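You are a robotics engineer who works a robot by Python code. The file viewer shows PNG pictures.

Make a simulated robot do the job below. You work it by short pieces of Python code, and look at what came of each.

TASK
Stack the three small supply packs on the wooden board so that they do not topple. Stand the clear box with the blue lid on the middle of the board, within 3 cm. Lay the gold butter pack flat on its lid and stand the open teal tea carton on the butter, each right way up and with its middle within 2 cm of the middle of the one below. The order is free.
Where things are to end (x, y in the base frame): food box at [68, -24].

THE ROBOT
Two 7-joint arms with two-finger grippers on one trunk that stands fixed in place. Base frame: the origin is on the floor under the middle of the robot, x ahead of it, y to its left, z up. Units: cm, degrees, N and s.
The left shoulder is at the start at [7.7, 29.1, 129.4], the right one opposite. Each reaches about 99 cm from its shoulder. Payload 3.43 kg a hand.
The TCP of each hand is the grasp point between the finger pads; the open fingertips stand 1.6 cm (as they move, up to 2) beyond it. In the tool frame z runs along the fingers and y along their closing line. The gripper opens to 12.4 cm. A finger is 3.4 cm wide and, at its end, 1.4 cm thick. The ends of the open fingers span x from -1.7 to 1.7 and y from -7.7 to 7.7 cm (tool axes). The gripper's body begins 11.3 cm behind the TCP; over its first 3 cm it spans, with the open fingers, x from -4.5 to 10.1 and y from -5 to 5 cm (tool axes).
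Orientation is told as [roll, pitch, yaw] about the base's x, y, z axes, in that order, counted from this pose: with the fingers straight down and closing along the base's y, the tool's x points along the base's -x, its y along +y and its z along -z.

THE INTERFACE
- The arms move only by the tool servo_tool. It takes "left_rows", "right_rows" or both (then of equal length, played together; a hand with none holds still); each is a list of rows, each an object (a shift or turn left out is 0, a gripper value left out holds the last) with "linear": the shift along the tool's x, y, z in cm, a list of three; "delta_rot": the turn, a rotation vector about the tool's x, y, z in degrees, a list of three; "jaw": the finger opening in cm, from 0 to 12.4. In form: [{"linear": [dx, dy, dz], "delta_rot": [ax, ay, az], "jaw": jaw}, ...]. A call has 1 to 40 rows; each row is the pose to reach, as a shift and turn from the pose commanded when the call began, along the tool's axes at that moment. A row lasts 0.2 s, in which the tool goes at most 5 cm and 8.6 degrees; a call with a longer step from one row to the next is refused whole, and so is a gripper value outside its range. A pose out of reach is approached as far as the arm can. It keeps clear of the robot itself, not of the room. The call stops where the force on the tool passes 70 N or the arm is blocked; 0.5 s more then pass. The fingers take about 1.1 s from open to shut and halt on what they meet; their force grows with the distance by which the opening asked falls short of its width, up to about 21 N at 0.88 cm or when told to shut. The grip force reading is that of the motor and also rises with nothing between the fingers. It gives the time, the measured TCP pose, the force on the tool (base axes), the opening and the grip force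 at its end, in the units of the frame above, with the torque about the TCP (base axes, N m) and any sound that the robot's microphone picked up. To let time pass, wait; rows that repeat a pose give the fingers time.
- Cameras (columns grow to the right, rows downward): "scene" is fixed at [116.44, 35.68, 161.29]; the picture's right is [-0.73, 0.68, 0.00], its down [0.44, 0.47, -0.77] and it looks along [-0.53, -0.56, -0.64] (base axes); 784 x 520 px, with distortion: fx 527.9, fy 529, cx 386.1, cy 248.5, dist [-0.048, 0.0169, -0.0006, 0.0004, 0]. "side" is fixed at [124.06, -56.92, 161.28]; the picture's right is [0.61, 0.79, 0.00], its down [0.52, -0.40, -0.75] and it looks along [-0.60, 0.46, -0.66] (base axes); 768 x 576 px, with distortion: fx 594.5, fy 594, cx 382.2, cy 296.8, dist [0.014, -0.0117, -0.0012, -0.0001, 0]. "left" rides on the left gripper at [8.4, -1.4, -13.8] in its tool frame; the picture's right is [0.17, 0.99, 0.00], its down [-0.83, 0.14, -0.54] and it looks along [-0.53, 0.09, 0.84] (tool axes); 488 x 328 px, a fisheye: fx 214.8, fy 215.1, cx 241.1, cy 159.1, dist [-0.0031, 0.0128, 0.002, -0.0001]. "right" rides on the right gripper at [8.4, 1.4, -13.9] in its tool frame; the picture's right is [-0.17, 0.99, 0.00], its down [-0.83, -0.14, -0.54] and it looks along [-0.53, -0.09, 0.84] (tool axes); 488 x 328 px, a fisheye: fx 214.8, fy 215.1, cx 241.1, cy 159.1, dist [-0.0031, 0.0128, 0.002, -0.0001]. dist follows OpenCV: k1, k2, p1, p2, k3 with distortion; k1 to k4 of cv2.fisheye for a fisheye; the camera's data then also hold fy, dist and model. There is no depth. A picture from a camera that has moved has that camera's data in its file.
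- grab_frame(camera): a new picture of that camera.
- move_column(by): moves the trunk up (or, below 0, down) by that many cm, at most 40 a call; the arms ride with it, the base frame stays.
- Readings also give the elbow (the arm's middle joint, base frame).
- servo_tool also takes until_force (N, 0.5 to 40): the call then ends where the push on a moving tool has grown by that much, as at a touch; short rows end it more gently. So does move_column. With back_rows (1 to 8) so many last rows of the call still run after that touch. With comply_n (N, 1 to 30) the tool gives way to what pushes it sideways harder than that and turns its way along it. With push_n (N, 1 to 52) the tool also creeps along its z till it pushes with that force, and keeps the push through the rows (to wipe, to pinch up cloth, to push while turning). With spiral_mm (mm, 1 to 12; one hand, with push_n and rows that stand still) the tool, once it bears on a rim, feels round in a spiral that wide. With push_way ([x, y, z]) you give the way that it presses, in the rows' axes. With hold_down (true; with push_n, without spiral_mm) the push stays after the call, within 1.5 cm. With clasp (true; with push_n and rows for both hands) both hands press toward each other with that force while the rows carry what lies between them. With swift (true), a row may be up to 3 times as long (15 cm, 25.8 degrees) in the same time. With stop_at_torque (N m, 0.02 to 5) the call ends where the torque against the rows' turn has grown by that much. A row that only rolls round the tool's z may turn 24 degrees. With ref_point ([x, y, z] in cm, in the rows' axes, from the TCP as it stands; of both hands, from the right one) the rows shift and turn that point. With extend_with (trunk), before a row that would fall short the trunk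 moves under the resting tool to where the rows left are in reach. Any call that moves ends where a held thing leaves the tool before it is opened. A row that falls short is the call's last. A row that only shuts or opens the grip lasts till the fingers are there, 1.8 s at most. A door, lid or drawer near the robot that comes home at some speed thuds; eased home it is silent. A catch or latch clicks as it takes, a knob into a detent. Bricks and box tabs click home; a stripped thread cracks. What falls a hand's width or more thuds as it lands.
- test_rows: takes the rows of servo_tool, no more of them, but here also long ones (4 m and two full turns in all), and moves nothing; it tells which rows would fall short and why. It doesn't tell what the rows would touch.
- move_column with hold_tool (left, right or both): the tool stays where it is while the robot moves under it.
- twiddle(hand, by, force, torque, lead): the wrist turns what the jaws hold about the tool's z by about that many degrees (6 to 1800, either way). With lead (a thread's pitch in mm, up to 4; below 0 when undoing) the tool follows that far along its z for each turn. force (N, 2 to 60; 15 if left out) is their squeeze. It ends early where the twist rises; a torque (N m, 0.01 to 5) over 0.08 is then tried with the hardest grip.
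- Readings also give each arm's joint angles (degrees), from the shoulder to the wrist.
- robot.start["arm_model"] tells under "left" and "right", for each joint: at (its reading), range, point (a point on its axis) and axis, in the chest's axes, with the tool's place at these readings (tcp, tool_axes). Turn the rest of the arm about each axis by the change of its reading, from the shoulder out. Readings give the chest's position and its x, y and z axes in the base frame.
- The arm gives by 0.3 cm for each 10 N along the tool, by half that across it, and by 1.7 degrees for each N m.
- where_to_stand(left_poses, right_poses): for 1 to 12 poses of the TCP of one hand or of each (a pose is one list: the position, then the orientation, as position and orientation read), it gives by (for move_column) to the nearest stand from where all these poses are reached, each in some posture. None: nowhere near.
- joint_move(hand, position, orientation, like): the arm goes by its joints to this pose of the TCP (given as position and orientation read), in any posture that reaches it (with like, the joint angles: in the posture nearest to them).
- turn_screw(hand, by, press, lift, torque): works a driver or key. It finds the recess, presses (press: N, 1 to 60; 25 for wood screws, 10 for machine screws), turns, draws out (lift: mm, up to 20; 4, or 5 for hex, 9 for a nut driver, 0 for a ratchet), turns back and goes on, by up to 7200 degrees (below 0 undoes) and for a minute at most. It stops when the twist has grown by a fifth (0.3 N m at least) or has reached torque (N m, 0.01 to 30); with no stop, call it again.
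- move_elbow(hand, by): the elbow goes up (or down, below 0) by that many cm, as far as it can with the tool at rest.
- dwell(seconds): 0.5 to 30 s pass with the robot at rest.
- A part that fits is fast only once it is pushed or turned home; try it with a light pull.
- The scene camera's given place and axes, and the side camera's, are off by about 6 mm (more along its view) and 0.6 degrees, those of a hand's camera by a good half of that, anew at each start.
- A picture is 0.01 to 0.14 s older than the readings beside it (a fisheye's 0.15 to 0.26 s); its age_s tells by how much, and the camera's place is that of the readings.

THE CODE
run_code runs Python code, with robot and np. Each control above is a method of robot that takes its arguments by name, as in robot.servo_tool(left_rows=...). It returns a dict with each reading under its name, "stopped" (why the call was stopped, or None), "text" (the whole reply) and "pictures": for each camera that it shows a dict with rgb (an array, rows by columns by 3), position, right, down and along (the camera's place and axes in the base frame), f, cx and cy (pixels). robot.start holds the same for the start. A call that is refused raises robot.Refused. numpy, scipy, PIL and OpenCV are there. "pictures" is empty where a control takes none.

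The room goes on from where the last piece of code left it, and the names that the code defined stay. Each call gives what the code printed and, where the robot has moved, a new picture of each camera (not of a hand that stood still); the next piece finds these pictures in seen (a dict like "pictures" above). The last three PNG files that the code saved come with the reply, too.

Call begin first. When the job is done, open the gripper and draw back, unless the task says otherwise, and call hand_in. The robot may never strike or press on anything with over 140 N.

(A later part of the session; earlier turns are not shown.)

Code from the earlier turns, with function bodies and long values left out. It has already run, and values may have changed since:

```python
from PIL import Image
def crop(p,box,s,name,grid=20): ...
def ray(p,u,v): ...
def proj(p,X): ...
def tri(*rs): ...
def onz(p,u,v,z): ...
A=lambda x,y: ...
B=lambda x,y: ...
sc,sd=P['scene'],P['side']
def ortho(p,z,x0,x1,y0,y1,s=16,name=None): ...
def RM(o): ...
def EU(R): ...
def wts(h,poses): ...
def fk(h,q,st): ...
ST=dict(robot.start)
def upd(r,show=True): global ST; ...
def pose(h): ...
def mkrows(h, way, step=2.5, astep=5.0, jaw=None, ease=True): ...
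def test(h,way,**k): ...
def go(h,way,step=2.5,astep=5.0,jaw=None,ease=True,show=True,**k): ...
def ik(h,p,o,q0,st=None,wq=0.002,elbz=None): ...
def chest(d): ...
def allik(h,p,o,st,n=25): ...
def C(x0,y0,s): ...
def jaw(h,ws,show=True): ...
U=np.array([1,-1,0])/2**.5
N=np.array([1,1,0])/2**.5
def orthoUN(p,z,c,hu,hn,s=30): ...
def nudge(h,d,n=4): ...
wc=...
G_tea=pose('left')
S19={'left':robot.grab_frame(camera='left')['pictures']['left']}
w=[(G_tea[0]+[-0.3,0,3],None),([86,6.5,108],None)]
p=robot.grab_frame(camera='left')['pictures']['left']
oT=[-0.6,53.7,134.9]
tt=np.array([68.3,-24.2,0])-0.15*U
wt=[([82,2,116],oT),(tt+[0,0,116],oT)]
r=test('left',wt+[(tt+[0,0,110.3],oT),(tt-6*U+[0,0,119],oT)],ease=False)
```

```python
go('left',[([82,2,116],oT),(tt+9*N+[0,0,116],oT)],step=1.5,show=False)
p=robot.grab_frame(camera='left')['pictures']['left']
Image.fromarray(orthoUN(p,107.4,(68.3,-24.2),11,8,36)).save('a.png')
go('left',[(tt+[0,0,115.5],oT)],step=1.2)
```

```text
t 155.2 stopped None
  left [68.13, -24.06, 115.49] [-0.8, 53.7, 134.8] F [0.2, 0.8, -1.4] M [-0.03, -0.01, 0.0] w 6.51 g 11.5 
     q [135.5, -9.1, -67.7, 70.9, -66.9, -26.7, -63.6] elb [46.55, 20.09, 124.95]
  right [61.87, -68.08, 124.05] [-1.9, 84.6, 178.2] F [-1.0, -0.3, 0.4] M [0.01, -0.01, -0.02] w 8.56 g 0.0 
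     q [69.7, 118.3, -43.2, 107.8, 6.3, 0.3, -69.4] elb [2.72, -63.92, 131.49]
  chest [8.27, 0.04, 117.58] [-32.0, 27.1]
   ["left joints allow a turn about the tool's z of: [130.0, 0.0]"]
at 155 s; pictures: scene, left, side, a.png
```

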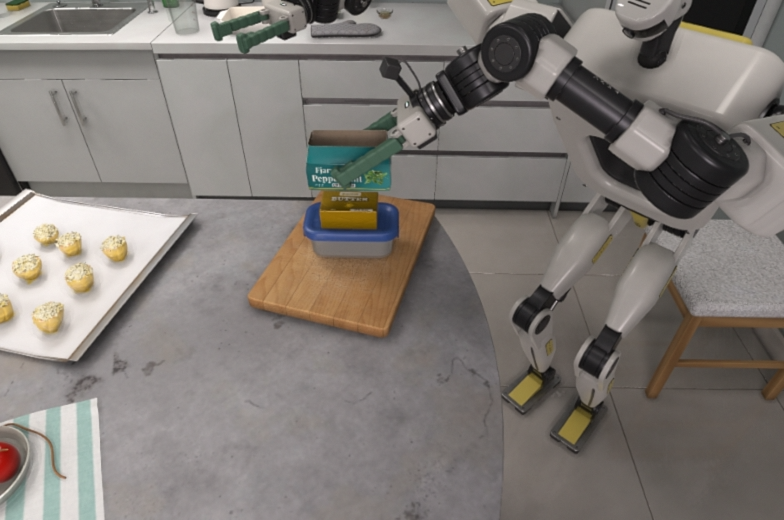

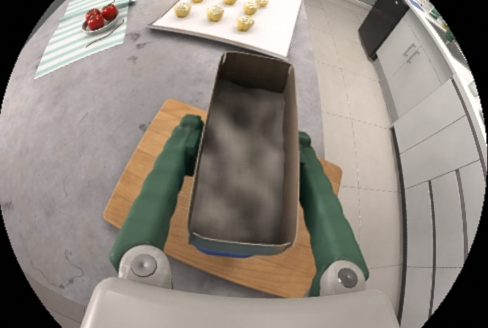

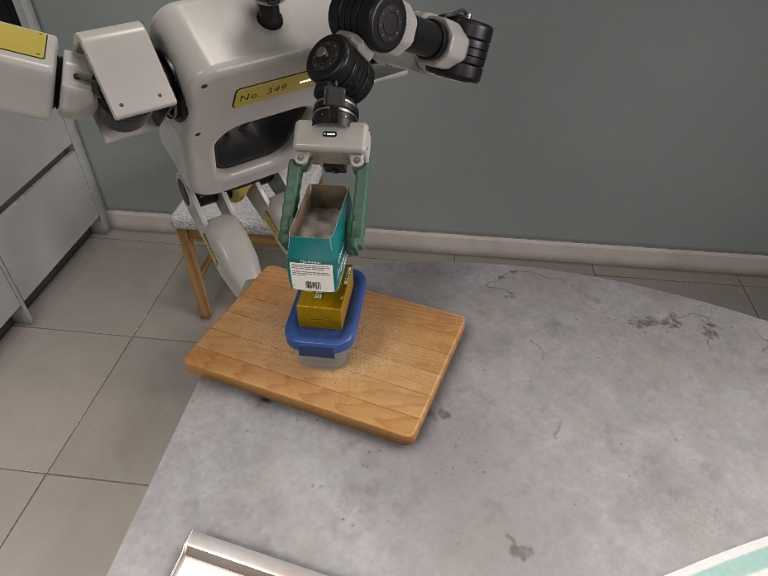

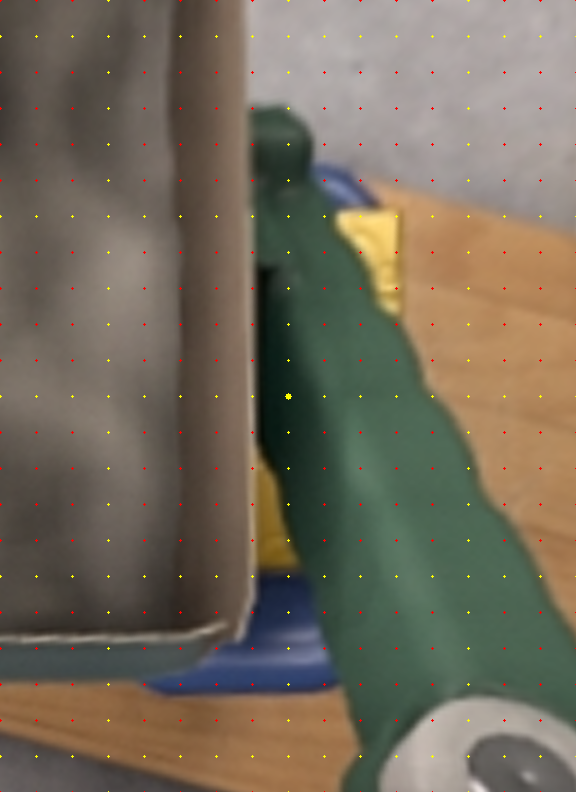

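```python
tt=np.array([68.3,-24.2,0])+0.15*U
go('left',[(tt+[0,0,112.4],oT)],step=0.7,until_force=3,show=False); print(ST['stopped'],ST['left_position'],ST['left_orientation'])
go('left',[(tt+[0,0,110.4],oT)],step=0.12,ease=False,until_force=2.5)
upd(robot.dwell(seconds=0.8),False); print(ST['left_contact_force'],ST['left_moment'])
```

```text
None [68.42, -24.28, 112.33] [-0.8, 53.7, 134.8]
t 160.1 stopped stopped in row 11 (left hand): the force on the tool changed by as much as was asked; the commanded pose now lies on the row's line, as far along as the tool got
  left [68.35, -24.27, 111.42] [-0.7, 53.6, 134.8] F [-1.1, 0.4, -1.0] M [-0.1, 0.0, -0.02] w 6.51 g 11.8 
     q [131.6, -8.3, -70.3, 73.3, -63.3, -29.2, -64.6] elb [46.72, 20.32, 122.18]
  right [61.95, -68.07, 124.12] [-2.0, 84.6, 178.3] F [0.7, 0.1, -0.8] M [-0.02, 0.01, -0.03] w 8.56 g 0.1 
     q [69.7, 118.3, -43.2, 107.8, 6.3, 0.3, -69.4] elb [2.57, -63.92, 131.37]
  chest [8.26, 0.06, 117.58] [-31.7, 27.4]
   ["left joints allow a turn about the tool's z of: [130.0, -30.0]", "stopped in row 11 (left hand): the force on the tool changed by as much as was asked; the commanded pose now lies on the row's line, as far along as the tool got"]
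[-0.6, 0.0, 0.5] [-0.08, -0.07, -0.02]
at 161 s; pictures: scene, left, side
```

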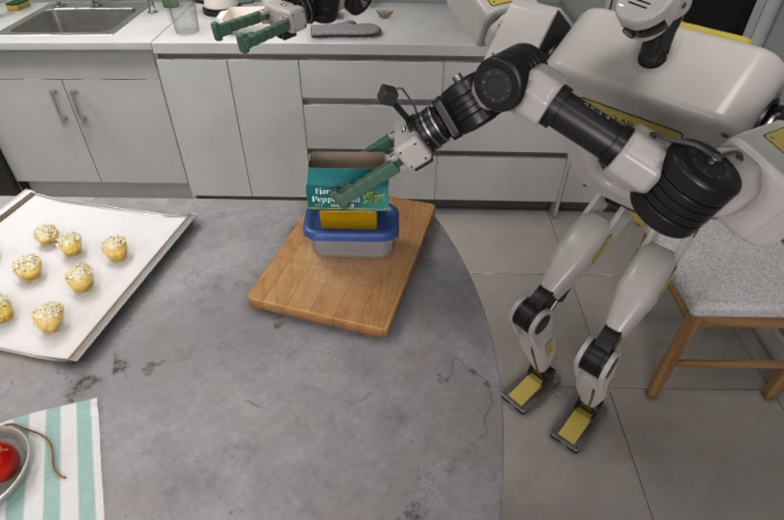

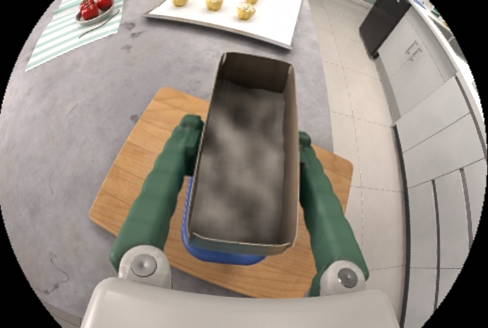

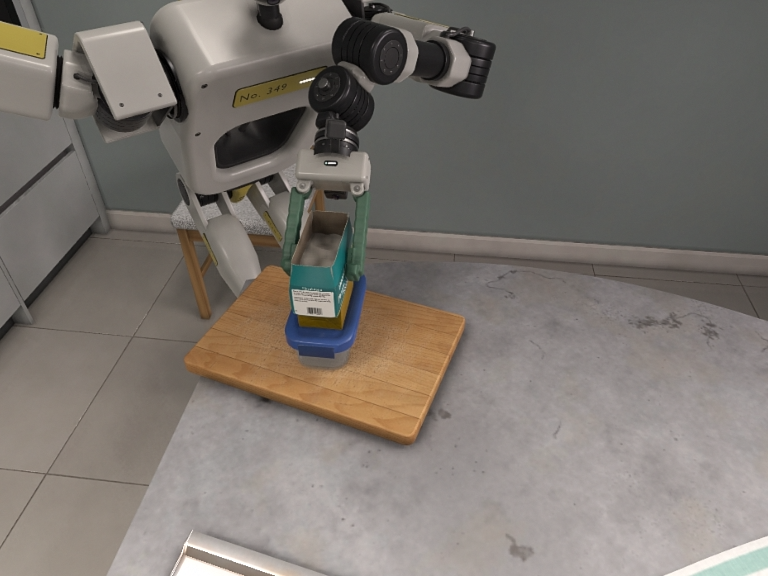

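```python
jaw('left',[6.3,6.7,7.1,7.6,8.3,9.2,10.2,11.2,11.2,11.2])
```

```text
t 163.6 stopped None
  left [68.35, -24.27, 111.41] [-0.6, 53.6, 134.8] F [0.1, 0.5, -1.3] M [-0.03, 0.01, -0.01] w 11.19 g 0.1 
     q [131.5, -8.3, -70.3, 73.4, -63.3, -29.2, -64.5] elb [46.72, 20.32, 122.18]
  right [61.95, -68.08, 124.12] [-2.0, 84.6, 178.3] F [-0.5, 0.3, 0.8] M [0.0, -0.01, -0.03] w 8.56 g 0.1 
     q [69.7, 118.3, -43.2, 107.8, 6.3, 0.3, -69.4] elb [2.57, -63.92, 131.37]
  chest [8.26, 0.06, 117.58] [-31.7, 27.4]
   ["left joints allow a turn about the tool's z of: [130.0, -30.0]"]
at 164 s; pictures: scene, left, side
```

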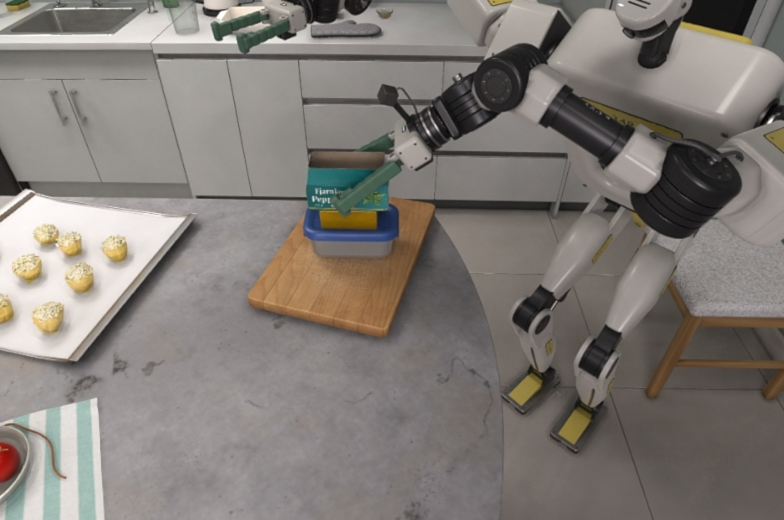

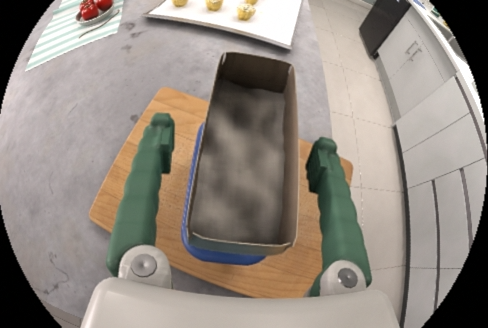

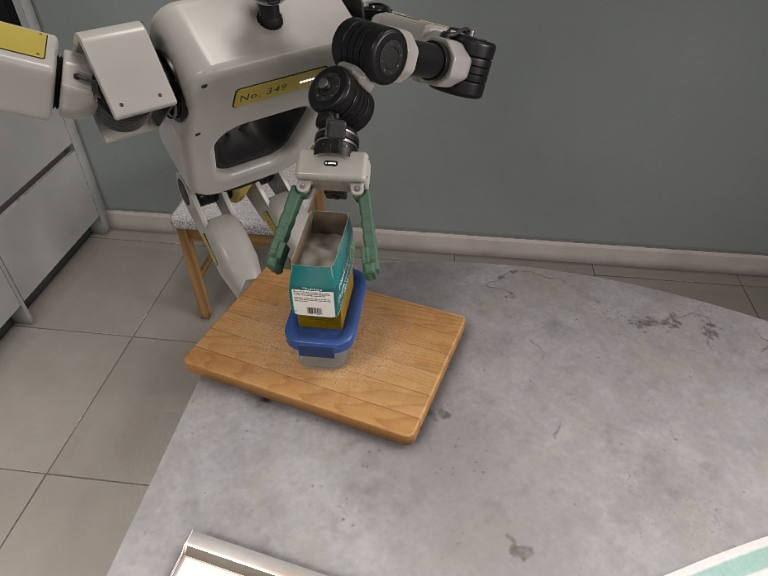

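```python
pp,R=pose('left')
w=[(pp-6*U+[0,0,6],None),(pp-10*U+[0,0,11],None)]
r=test('left',w,step=1.0)
if 'every row' in r['text']:
    go('left',w,step=1.0,until_force=4,show=False); print(ST['stopped'],ST['left_position'])
    S20={'left':robot.grab_frame(camera='left')['pictures']['left']}
    w=[([62,12,124],[0,54,140])]
    r=test('left',w)
    if ST['stopped'] is None and 'every row' in r['text']: go('left',w,step=2,jaw=12.4)
jaw('right',[12.4]*3,False)
upd(robot.dwell(seconds=3),False)
SF={c:robot.grab_frame(camera=c)['pictures'][c] for c in ('scene','side','left')}
crop(SF['scene'],(285,135,420,270),7,'a.png',10)
crop(SF['side'],(265,195,390,380),6,'b.png',10)
crop(SF['left'],(280,50,420,190),6,'c.png',10)
```

```text
22 rows: every row is in reach
None [61.41, -17.16, 122.33]
15 rows: every row is in reach
t 174.5 stopped None
  left [62.08, 11.94, 123.98] [0.2, 53.8, 140.0] F [-0.7, 0.0, 0.0] M [-0.03, 0.01, -0.03] w 12.39 g 0.1 
     q [148.1, 42.0, -66.4, 115.1, -74.7, -0.7, -48.6] elb [37.57, 52.63, 129.83]
  right [61.96, -68.07, 124.13] [-2.0, 84.6, 178.3] F [1.0, -0.6, -0.5] M [0.0, 0.0, -0.03] w 8.56 g 0.1 
     q [69.7, 118.3, -43.2, 107.8, 6.3, 0.3, -69.4] elb [2.57, -63.92, 131.37]
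  chest [8.2, 0.01, 117.74] [-31.7, 27.4]
   ["left joints allow a turn about the tool's z of: [120.0, -220.0]"]
at 179 s; pictures: scene, right, left, side, a.png, b.png, c.png
```

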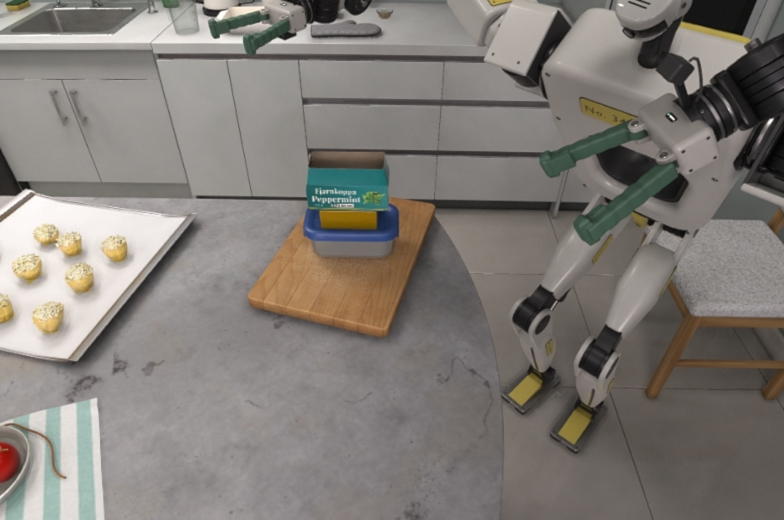

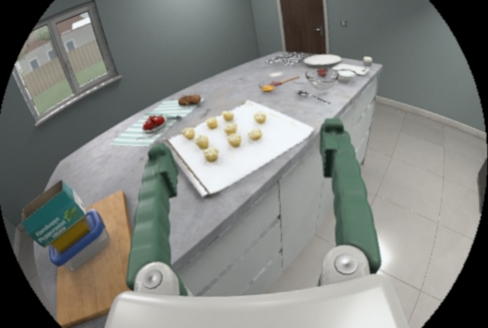

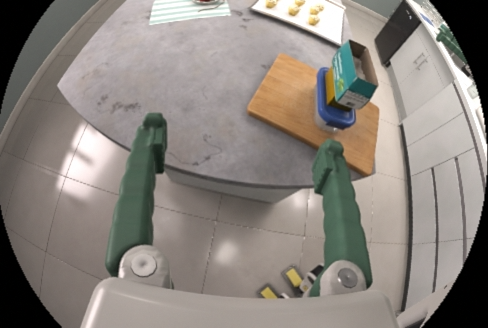

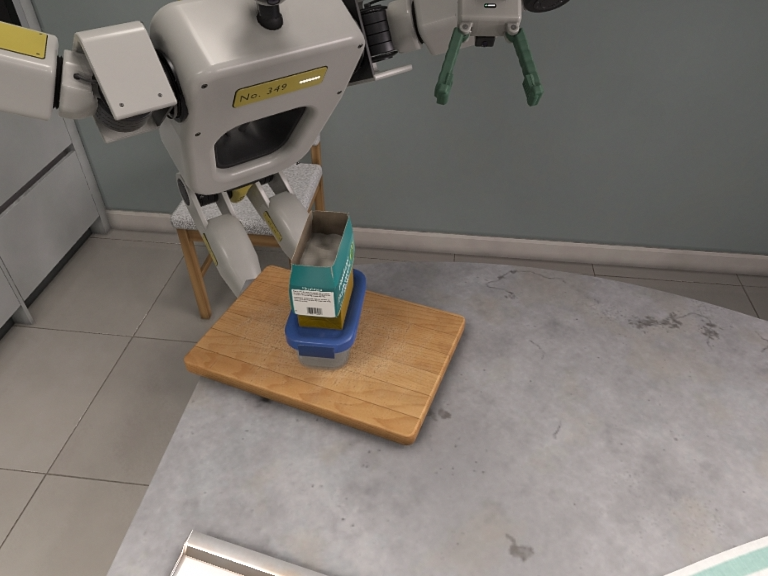

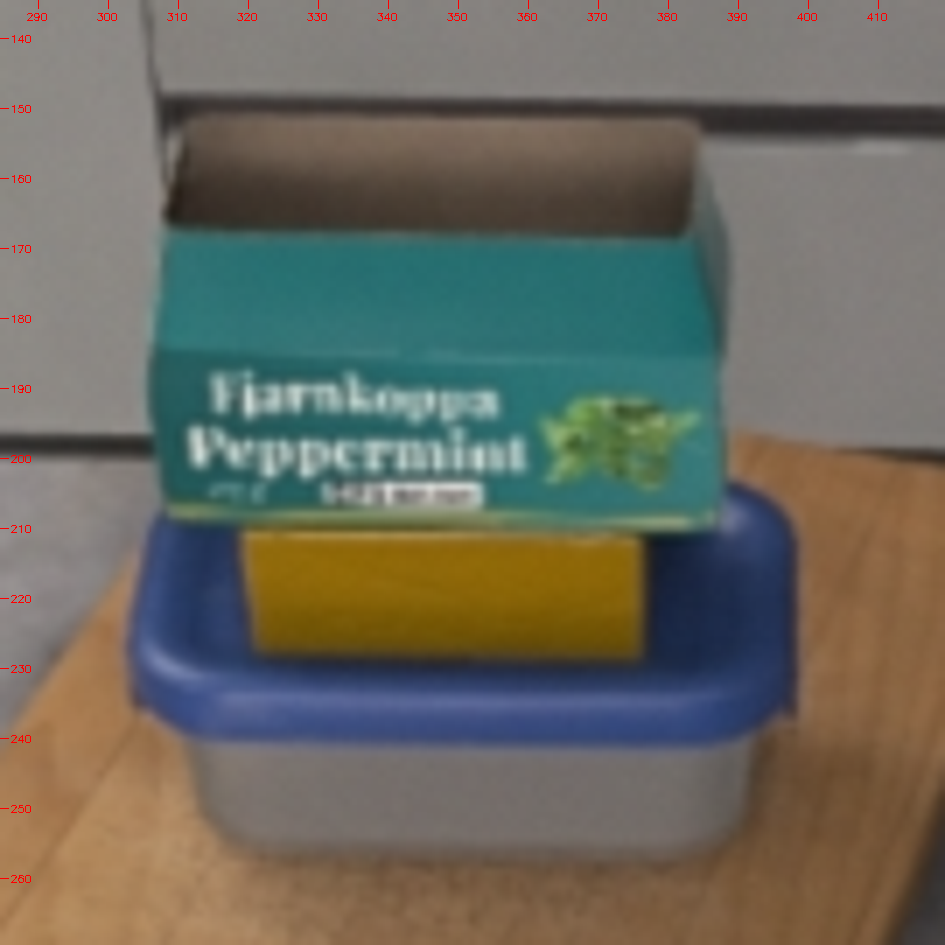

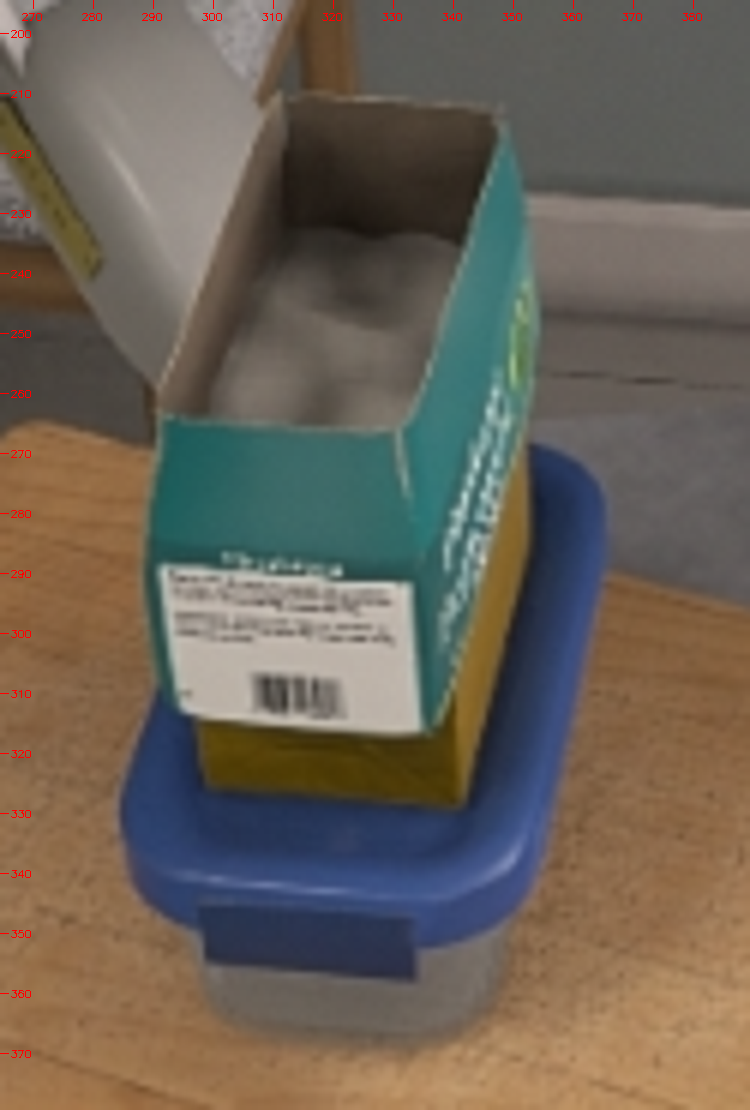

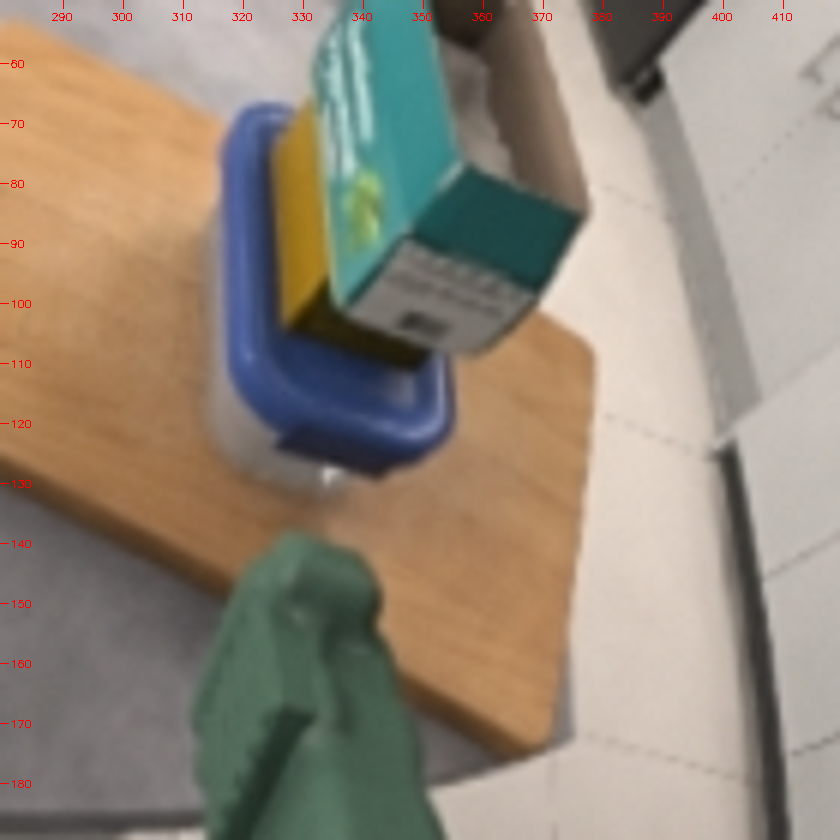

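```python
fa,fb=C(285,135,7),C(265,195,6)
T=np.array([tri(ray(SF['scene'],*fa(*a)),ray(SF['side'],*fb(*b)))[0] for a,b in (((186,113),(160,412)),((700,120),(282,94)),((688,237),(500,108)),((163,227),(402,430)))])
print('tea rim',T,T.mean(0).round(2))
b4=tri(ray(SF['scene'],*fa(254,653)),ray(SF['side'],*fb(464,808)))[0]
print('butter bottom corner',b4,'-> middle',(b4-4.85*U-3.0*N).round(2))
k=tri(ray(SF['scene'],*fa(130,705)),ray(SF['side'],*fb(416,980)))[0]; print('clip corner',k)
Image.fromarray(np.hstack([orthoUN(SF['scene'],104.6,(68.9,-24.2),11,8,30),orthoUN(SF['side'],104.6,(68.9,-24.2),11,8,30)])).save('a.png')
d=lambda a,b:np.clip(np.abs(a.astype(int)-b.astype(int)).max(2)*4,0,255).astype(np.uint8)
Image.fromarray(np.hstack([d(SF['scene']['rgb'],sc['rgb']),d(SF['side']['rgb'],sd['rgb'])[56:]])).save('b.png')
```

```text
tea rim [[ 71.72 -30.52 116.74]
 [ 62.79 -21.93 116.53]
 [ 66.46 -18.34 116.5 ]
 [ 75.11 -26.88 116.6 ]] [ 69.02 -24.42 116.59]
butter bottom corner [ 74.59 -25.6  104.69] -> middle [ 69.04 -24.29 104.69]
clip corner [ 76.62 -28.42 102.52]
at 179 s; pictures: a.png, b.png
```

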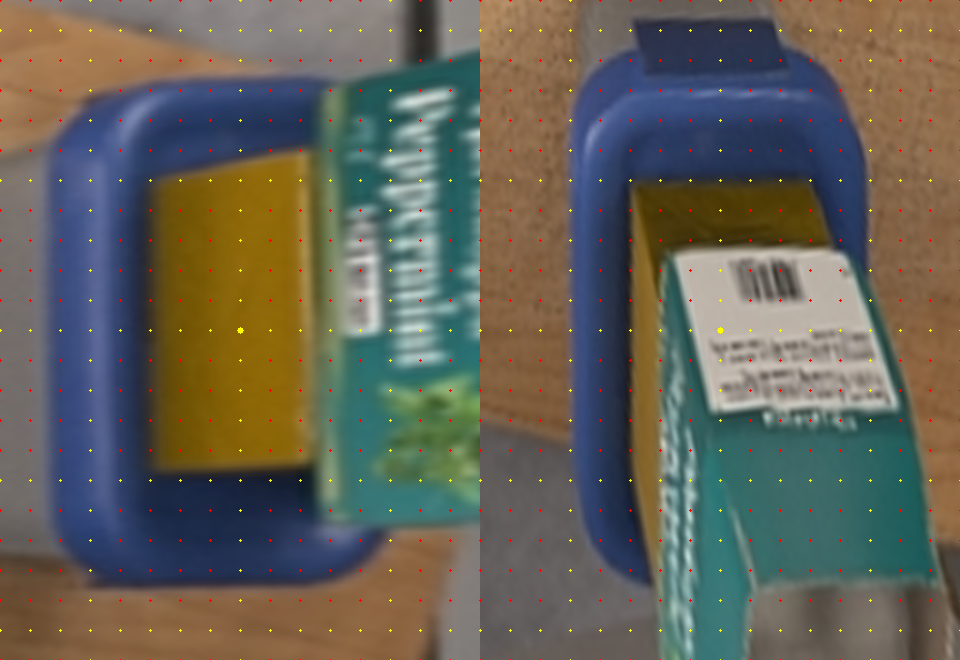

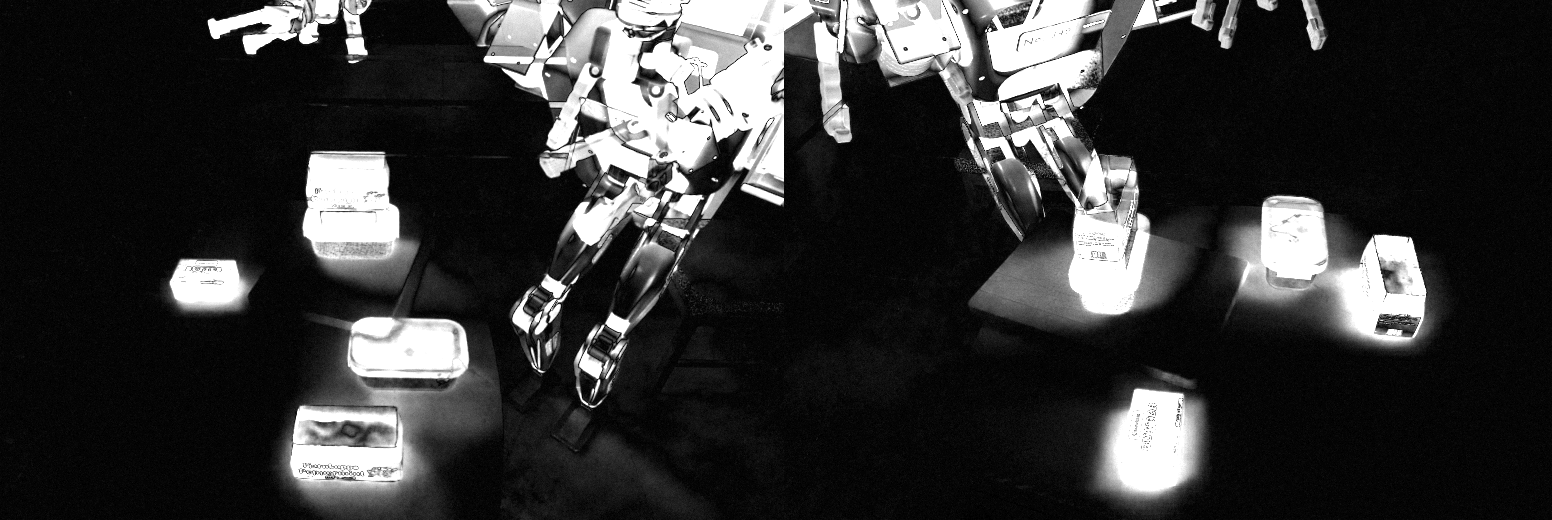

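Request:
hand_in()

```text
Handed in.
```

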